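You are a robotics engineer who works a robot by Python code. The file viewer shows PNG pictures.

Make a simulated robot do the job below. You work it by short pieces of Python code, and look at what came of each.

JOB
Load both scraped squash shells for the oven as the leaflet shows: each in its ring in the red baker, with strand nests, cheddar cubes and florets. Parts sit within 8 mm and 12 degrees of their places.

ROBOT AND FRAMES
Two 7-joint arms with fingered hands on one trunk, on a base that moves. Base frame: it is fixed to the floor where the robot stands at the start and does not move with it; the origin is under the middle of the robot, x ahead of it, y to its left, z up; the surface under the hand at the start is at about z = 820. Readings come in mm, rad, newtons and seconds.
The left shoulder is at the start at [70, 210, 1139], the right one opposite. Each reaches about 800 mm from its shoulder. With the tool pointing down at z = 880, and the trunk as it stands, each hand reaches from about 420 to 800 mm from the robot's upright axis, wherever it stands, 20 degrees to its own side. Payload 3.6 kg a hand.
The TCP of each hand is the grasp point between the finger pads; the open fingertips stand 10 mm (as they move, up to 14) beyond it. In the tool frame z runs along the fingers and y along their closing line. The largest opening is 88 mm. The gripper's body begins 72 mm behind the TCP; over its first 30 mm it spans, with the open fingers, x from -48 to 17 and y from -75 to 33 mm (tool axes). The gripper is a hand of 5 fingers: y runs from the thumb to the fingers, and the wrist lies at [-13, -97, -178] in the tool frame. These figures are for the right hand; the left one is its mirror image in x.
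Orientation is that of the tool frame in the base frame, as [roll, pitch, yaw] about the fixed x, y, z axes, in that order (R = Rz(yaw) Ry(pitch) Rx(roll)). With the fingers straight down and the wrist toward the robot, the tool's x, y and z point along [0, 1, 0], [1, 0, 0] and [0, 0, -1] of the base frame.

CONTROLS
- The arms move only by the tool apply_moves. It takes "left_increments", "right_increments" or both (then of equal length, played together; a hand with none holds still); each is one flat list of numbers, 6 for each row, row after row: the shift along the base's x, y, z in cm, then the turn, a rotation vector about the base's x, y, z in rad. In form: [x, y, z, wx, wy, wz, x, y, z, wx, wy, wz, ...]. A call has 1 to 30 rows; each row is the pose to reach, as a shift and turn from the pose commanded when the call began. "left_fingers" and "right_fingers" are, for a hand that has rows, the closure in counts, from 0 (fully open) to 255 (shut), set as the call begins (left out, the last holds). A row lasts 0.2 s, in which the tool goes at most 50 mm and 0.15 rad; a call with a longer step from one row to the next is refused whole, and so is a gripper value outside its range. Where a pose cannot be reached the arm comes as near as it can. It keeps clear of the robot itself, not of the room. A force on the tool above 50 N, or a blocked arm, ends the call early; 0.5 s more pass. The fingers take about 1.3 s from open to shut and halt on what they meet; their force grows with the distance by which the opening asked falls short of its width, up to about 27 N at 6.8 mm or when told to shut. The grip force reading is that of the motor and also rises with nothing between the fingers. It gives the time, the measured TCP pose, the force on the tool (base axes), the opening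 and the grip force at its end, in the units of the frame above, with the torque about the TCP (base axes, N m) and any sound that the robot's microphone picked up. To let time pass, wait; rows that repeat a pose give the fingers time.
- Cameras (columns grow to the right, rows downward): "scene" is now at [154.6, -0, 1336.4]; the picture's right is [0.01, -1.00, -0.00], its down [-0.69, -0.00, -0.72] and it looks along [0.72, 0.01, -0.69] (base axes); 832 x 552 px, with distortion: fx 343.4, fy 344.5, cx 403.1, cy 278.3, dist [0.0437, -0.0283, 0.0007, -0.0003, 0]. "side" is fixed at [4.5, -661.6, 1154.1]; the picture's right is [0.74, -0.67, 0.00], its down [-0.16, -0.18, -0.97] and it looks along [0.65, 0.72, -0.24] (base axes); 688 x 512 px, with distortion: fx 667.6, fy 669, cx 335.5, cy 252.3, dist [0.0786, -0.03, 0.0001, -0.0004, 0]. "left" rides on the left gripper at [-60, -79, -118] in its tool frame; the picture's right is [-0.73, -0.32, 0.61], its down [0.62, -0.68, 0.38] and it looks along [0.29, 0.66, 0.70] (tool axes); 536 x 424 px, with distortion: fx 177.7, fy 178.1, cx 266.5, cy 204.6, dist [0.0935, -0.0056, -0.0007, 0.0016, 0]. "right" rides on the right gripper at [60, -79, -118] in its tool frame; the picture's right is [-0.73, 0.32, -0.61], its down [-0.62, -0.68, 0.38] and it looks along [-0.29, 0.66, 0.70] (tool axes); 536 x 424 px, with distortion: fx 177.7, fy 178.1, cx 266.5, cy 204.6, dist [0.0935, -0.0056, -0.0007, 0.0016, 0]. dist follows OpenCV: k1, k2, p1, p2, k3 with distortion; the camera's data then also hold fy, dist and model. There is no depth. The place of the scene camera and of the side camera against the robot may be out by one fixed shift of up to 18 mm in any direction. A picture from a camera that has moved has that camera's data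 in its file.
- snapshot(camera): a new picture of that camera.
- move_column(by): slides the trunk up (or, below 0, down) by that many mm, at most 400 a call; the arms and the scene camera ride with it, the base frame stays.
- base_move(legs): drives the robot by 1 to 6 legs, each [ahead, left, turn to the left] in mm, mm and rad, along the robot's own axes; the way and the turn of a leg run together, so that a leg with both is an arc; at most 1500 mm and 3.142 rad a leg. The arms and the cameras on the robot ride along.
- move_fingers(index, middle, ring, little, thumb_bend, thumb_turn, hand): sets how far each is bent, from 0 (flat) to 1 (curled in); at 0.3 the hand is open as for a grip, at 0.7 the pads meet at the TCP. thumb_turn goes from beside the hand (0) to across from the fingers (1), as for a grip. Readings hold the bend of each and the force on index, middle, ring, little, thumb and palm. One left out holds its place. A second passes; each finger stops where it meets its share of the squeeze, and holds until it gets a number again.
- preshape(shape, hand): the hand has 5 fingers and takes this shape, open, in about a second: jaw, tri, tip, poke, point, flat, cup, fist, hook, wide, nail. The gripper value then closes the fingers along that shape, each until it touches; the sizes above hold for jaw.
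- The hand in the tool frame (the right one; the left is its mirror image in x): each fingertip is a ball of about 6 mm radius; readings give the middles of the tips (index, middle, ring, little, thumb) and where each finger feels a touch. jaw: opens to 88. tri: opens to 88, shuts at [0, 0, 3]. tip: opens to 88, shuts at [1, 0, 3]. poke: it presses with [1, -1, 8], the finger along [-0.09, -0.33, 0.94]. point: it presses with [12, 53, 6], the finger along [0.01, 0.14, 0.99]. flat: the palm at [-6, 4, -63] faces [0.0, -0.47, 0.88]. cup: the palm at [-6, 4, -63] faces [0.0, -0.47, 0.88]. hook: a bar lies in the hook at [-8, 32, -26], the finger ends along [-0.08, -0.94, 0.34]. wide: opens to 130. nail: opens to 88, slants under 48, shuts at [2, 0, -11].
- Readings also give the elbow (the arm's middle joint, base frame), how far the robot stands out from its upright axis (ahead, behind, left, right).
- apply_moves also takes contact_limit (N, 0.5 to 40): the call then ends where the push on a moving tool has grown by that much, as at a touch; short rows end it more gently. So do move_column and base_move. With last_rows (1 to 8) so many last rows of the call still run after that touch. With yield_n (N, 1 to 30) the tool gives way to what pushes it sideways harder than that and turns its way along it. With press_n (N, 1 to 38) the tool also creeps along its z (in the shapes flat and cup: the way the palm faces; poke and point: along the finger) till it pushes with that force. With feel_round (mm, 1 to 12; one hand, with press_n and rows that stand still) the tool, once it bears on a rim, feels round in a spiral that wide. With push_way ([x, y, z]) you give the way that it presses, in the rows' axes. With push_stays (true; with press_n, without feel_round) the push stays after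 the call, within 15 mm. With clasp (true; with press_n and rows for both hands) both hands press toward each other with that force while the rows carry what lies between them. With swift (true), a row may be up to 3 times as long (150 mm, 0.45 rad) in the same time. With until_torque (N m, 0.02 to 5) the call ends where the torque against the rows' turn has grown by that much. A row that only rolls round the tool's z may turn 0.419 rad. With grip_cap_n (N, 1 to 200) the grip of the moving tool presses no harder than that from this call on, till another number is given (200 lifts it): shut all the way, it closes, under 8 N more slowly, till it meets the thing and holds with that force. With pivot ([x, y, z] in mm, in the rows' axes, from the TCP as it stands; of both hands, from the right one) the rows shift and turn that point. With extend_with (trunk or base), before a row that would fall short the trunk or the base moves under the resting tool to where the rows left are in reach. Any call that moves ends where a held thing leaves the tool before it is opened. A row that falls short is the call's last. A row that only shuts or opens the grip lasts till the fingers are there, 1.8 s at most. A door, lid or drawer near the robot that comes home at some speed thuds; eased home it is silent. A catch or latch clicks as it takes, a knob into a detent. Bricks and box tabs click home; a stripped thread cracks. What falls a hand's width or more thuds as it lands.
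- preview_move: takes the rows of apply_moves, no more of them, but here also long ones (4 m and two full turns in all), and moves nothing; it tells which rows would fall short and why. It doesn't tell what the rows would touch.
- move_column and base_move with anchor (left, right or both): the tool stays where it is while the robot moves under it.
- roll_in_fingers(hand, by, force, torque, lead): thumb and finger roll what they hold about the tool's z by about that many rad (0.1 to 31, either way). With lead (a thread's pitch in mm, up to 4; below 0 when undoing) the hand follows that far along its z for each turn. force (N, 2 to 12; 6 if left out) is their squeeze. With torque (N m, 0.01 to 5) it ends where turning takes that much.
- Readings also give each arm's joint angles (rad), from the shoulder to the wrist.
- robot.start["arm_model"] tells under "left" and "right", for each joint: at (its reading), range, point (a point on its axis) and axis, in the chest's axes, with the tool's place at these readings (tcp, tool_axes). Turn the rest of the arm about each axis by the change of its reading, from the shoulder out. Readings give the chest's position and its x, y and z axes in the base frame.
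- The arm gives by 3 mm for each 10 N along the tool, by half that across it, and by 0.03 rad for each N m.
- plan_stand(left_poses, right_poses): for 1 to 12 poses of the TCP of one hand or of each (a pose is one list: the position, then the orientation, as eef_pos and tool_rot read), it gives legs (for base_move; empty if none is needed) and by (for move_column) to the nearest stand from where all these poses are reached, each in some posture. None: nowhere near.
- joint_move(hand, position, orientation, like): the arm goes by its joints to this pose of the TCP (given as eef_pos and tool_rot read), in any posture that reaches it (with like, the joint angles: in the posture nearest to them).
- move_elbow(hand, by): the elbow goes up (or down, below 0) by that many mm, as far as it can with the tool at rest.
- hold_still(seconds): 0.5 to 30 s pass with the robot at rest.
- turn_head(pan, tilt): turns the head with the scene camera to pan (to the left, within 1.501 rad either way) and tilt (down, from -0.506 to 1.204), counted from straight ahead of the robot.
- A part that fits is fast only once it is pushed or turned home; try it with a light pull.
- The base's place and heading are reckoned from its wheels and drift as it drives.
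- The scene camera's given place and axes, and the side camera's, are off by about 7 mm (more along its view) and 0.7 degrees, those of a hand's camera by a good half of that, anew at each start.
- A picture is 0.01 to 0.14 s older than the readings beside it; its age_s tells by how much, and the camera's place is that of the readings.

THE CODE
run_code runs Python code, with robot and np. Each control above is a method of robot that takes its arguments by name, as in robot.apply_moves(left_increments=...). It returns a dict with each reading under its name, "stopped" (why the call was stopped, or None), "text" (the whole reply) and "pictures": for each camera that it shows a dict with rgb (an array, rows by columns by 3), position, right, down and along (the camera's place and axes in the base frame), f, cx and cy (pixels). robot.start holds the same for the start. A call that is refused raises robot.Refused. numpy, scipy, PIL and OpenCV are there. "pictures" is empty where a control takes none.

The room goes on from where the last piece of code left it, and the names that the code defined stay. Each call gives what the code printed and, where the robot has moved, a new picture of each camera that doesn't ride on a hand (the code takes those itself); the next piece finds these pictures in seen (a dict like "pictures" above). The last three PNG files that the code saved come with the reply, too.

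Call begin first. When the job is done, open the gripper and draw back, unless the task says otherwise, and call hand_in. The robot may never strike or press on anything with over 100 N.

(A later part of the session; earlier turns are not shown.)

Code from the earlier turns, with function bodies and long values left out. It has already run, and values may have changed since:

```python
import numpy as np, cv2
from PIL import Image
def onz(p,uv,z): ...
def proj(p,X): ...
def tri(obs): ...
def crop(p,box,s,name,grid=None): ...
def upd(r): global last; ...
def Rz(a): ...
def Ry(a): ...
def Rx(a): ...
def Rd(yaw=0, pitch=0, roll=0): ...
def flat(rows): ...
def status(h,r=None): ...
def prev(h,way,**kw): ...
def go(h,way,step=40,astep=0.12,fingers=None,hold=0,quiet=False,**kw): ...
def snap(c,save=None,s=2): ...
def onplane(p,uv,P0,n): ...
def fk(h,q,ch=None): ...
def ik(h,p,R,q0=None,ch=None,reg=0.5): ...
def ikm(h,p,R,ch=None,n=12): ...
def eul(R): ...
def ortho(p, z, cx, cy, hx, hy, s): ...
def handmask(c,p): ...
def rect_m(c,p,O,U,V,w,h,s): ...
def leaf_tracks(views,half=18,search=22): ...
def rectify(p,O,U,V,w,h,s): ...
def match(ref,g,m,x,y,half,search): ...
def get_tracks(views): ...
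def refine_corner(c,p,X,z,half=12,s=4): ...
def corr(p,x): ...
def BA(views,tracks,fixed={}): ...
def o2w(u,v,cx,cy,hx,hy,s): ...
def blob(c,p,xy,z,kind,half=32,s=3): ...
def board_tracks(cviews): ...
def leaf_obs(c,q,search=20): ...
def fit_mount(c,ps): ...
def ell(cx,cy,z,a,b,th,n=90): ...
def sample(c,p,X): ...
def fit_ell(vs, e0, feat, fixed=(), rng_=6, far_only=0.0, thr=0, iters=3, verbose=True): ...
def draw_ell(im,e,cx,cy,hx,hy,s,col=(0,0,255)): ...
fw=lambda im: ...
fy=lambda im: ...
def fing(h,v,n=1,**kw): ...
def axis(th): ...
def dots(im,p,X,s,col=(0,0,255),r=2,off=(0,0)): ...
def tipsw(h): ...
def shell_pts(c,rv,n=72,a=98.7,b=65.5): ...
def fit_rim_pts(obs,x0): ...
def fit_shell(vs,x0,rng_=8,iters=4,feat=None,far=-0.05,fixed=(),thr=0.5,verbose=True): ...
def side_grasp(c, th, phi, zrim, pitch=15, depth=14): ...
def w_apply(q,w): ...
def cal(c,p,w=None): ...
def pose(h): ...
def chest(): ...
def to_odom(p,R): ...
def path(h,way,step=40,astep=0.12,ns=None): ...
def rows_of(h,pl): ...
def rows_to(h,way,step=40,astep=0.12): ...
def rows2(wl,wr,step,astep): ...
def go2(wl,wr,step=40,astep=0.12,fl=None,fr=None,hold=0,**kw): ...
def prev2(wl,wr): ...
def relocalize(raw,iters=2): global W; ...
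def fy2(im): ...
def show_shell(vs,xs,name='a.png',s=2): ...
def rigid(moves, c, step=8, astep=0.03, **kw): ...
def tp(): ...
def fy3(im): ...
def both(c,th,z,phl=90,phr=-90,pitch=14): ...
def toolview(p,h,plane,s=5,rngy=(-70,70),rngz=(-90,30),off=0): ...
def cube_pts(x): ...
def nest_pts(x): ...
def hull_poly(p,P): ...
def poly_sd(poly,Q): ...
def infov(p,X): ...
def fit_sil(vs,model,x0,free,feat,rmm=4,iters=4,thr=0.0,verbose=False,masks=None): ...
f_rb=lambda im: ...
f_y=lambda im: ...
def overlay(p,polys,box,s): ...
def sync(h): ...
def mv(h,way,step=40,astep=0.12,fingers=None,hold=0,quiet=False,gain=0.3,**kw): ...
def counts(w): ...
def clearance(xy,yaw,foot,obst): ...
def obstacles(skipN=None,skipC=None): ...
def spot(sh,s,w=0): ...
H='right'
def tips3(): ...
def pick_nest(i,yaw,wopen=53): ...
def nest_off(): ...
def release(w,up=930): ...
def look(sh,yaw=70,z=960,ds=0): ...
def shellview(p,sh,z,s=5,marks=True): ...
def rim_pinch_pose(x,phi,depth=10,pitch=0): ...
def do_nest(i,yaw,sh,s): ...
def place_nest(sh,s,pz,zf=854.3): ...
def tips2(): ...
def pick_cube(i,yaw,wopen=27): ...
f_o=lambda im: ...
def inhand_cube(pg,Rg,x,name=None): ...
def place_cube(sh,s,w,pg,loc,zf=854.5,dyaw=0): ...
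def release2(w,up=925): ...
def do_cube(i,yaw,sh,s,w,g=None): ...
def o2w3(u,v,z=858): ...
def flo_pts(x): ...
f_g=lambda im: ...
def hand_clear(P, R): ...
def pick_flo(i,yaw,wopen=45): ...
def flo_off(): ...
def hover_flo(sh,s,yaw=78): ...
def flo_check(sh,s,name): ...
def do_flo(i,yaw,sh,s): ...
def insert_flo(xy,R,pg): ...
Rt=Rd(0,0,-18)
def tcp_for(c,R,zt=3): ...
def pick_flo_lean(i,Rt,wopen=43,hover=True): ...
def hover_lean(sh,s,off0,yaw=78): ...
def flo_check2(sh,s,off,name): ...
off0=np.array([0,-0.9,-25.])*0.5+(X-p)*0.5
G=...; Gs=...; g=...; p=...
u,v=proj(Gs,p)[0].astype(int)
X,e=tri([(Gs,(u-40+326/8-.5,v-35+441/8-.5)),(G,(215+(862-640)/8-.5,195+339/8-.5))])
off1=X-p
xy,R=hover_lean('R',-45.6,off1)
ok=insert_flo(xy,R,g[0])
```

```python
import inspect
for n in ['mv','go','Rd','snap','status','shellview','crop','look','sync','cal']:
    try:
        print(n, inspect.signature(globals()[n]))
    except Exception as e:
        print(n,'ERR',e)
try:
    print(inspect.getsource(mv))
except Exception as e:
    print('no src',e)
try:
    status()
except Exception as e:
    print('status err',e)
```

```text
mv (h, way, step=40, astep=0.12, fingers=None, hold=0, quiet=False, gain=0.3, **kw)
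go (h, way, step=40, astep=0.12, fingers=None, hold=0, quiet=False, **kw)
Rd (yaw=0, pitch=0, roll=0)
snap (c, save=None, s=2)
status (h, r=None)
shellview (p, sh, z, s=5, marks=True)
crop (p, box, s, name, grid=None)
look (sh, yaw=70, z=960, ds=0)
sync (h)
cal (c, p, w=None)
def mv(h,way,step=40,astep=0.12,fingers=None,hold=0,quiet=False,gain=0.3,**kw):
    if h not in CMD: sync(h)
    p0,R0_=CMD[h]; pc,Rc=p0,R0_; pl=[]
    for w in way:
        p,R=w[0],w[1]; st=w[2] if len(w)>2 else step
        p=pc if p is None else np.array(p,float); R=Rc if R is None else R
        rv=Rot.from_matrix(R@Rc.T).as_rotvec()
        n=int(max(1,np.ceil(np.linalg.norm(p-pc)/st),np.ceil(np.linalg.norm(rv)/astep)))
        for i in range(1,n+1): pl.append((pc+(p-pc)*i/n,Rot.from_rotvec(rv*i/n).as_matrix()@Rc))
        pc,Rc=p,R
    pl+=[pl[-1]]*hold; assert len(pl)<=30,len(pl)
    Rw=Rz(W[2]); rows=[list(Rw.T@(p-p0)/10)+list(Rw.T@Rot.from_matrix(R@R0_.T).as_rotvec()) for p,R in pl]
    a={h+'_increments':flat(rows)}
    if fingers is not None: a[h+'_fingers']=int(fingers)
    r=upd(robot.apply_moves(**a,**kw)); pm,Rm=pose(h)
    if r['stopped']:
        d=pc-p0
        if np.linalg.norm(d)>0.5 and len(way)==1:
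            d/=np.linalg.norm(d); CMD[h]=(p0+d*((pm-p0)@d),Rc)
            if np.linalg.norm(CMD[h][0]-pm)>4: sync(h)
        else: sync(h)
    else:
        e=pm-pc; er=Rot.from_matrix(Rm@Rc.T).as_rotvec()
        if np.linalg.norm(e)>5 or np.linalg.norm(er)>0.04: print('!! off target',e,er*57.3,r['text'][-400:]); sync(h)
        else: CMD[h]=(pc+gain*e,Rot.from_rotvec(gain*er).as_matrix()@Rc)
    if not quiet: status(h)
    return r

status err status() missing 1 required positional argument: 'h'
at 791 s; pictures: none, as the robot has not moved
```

```python
status('right'); status('left')
r=mv('right',[((561,-165,1060),None),((540,-230,1060),Rd(35,10))],hold=1)
r=mv('right',[((540,-230,1060),None)],fingers=0,hold=6)
r=go('left',[((572,355,1060),None),((540,390,1060),Rd(-45,10))],hold=1)
r=go('left',[((540,390,1060),None)],fingers=0,hold=6)
print(r['text'][-900:])
```

```text
right t=791.3 pos=[ 561.2 -151.3 1019.3] z=[0.127, 0.124, -0.984] yaw=45.1 F=[0.4, 0.4, -0.4] T=[0.01, 0.03, -0.01] w=42.4 gf=0.0 ff=[0.1, 0.1, 0.1, 0.0, 0.0, 0.0] stopped=None
left t=791.3 pos=[ 571.9  346.8 1008.2] z=[0.12, -0.125, -0.985] yaw=-44.8 F=[0.3, -0.9, -0.6] T=[-0.01, -0.01, 0.03] w=23.4 gf=0.0 ff=[0.1, 0.0, 0.1, 0.1, 0.0, 0.1] stopped=None
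right t=793.0 pos=[ 539.7 -231.9 1059.1] z=[0.139, 0.096, -0.986] yaw=35.0 F=[-0.2, -0.3, 0.2] T=[-0.01, 0.01, 0.0] w=42.4 gf=0.0 ff=[0.1, 0.1, 0.1, 0.0, 0.1, 0.1] stopped=None
right t=799.3 pos=[ 540.  -230.7 1059.4] z=[0.14, 0.094, -0.986] yaw=35.0 F=[-0.1, -0.4, 0.4] T=[0.0, 0.01, 0.01] w=75.2 gf=0.0 ff=[0.0, 0.1, 0.1, 0.0, 0.0, 0.1] stopped=None
left t=800.8 pos=[ 542.   388.1 1060. ] z=[0.12, -0.124, -0.985] yaw=-44.8 F=[0.0, 0.8, 0.4] T=[0.0, 0.01, 0.01] w=23.4 gf=0.1 ff=[0.1, 0.1, 0.0, 0.0, 0.0, 0.1] stopped=None
left t=802.3 pos=[ 537.8  390.1 1059.2] z=[0.12, -0.124, -0.985] yaw=-44.8 F=[0.4, 0.9, 0.0] T=[-0.01, 0.0, -0.01] w=82.6 gf=0.1 ff=[0.1, 0.0, 0.0, 0.0, 0.1, 0.0] stopped=None
28.2, 1059.4]
right_tool_rot: [2.972, 0.003, 2.184]
right_ft_force: [0.2, -0.2, -1.4]
right_mean force: [-0.04, -0.25, 0.05]
right_torque: [-0.01, 0.0, -0.02]
right_gripper_width: 75.2
right_grip_force: 0.0
right_shape: tip
right_bend: [0.31, 0.93, 0.95, 0.96, 0.37, 0.98]
right_finger forces: [0.0, 0.0, 0.0, 0.0, 0.0, 0.1]
right_fingertips: [[-0.4, 49.0, 2.0], [-7.0, -3.2, -39.7], [-20.1, -6.6, -47.3], [-30.2, -7.4, -51.8], [0.6, -49.4, 0.4]]
right_joint angles: [2.033, 1.504, -2.058, 2.222, 1.461, -0.721, 0.157]
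right_elbow: [206.6, -480.7, 1230.7]
left joints allow a turn about the tool's z of: [0.873, -1.571]
trunk travel left (down, up): [-759.0, 181.0]
robot x, y, heading: [84.0, 34.2, 0.006]
stands out: [510.0, 267.0, 577.0, 581.0]
chest position: [83.7, 33.7, 1223.7]
chest axes: [[1.0, 0.0074, -0.0017], [-0.0074, 1.0, -0.0002], [0.0016, 0.0002, 1.0]]
head pan, tilt: [0.007, 0.761]
at 802 s; pictures: scene, side
```

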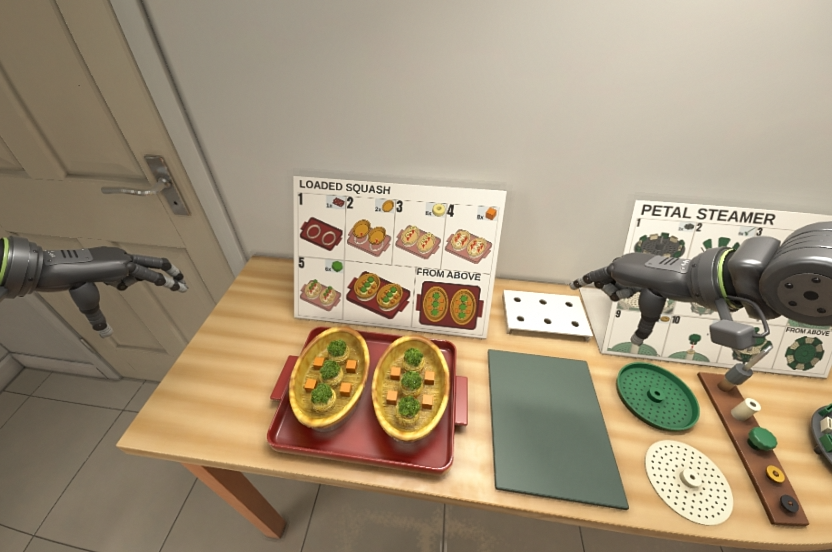

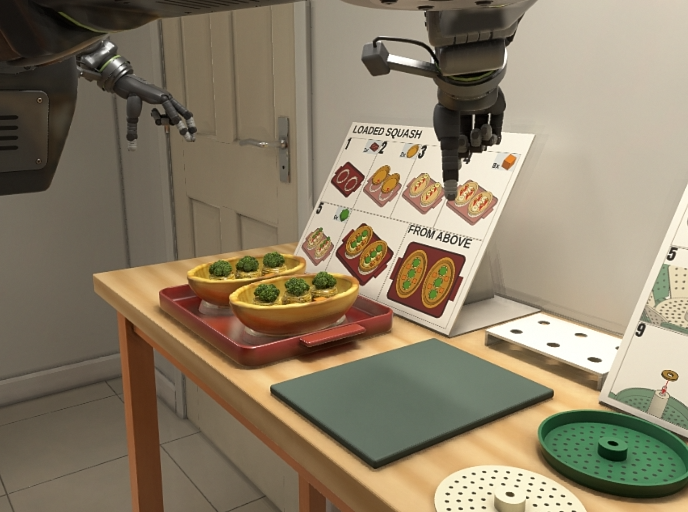

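```python
from PIL import Image
a0=seen['side']['rgb'].copy(); b0=seen['scene']['rgb'].copy()
r=robot.hold_still(seconds=5)
print(r['stopped'], [l for l in r['text'].split('\n') if 'sound' in l.lower()])
ps=robot.snapshot(camera='scene')['pictures']['scene']; pd=robot.snapshot(camera='side')['pictures']['side']
Image.fromarray(ps['rgb'][260:485,255:500]).resize((245*5,225*5),Image.LANCZOS).save('final_scene.png')
Image.fromarray(pd['rgb'][215:380,145:470]).resize((325*4,165*4),Image.LANCZOS).save('final_side.png')
import cv2
for nm,x,y,box in [('side',a0,pd['rgb'],(240,370,150,400)),('scene',b0,ps['rgb'],(320,480,260,475))]:
    r0,r1,c0,c1=box
    d=np.abs(cv2.GaussianBlur(x[r0:r1,c0:c1].astype(np.float32),(0,0),1.2)-cv2.GaussianBlur(y[r0:r1,c0:c1].astype(np.float32),(0,0),1.2)).max(2)
    print(nm,'mean diff',d.mean().round(2),'max',d.max().round(1))
```

```text
None []
side mean diff 0.51 max 1.7
scene mean diff 0.63 max 9.2
at 809 s; pictures: scene, side, final_scene.png, final_side.png
```

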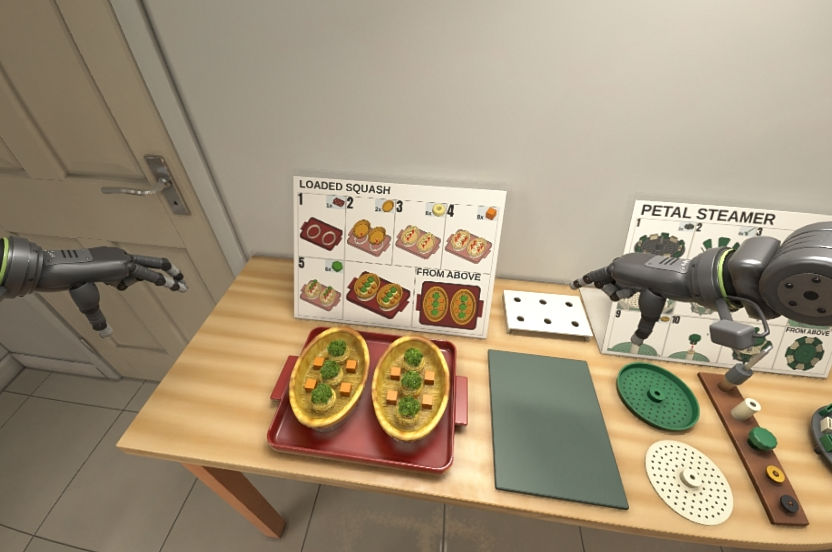

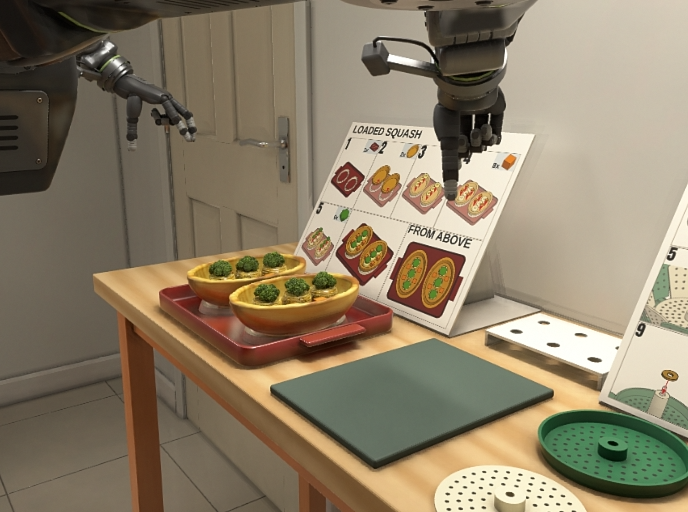

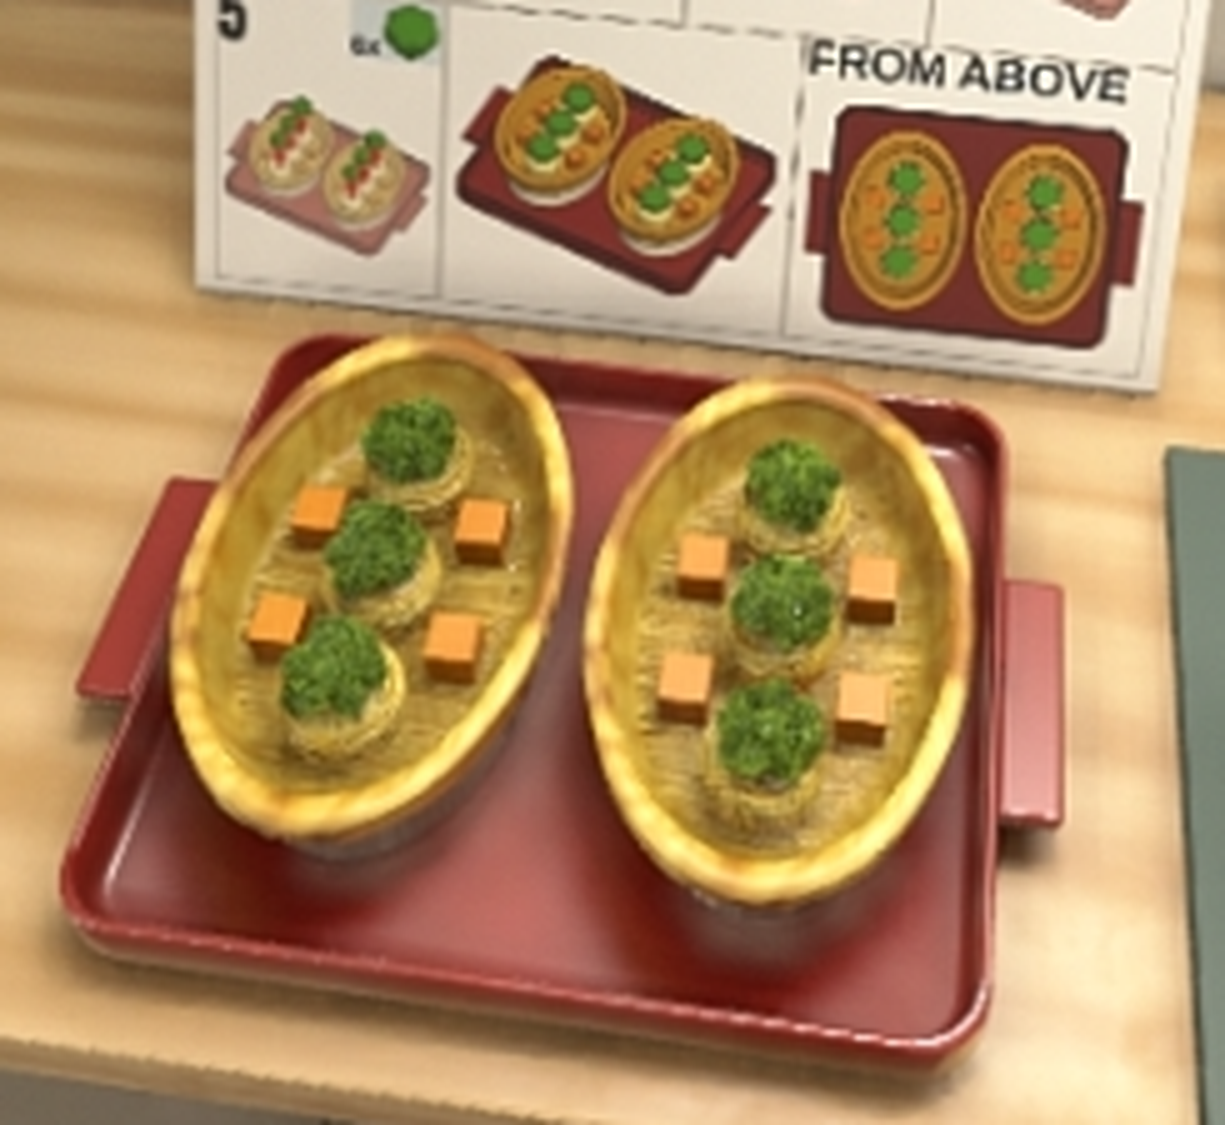

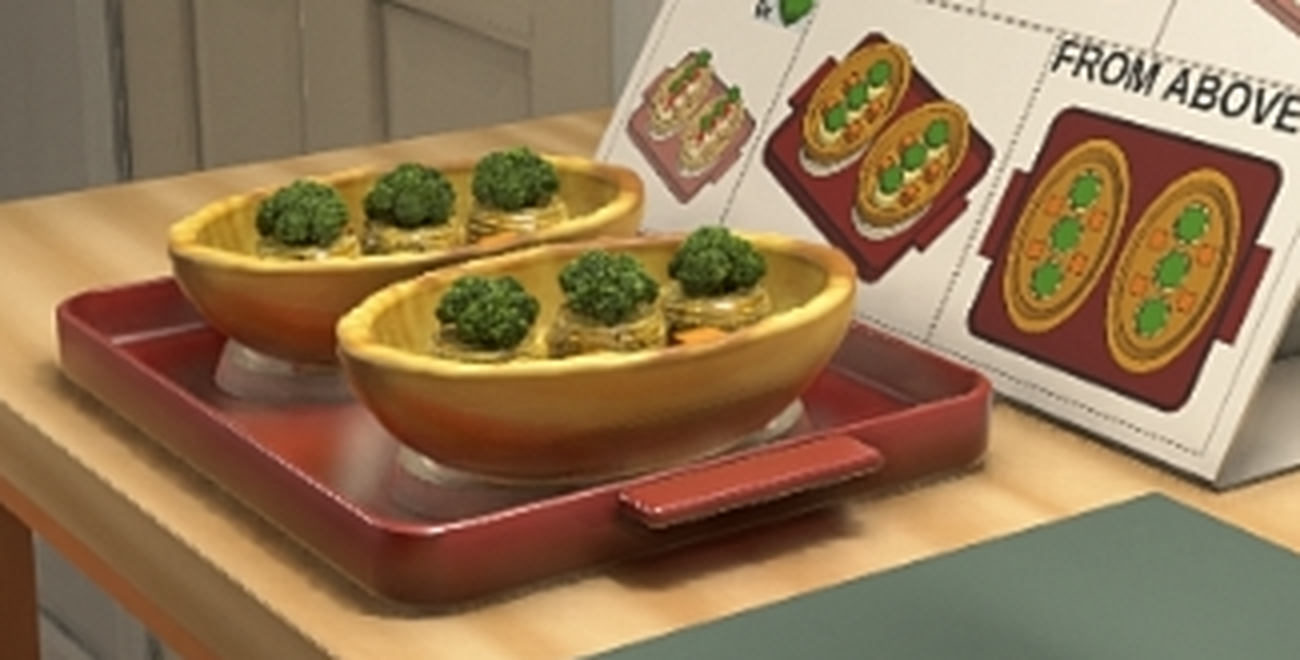

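Request:
hand_in()

```text
Handed in.
```

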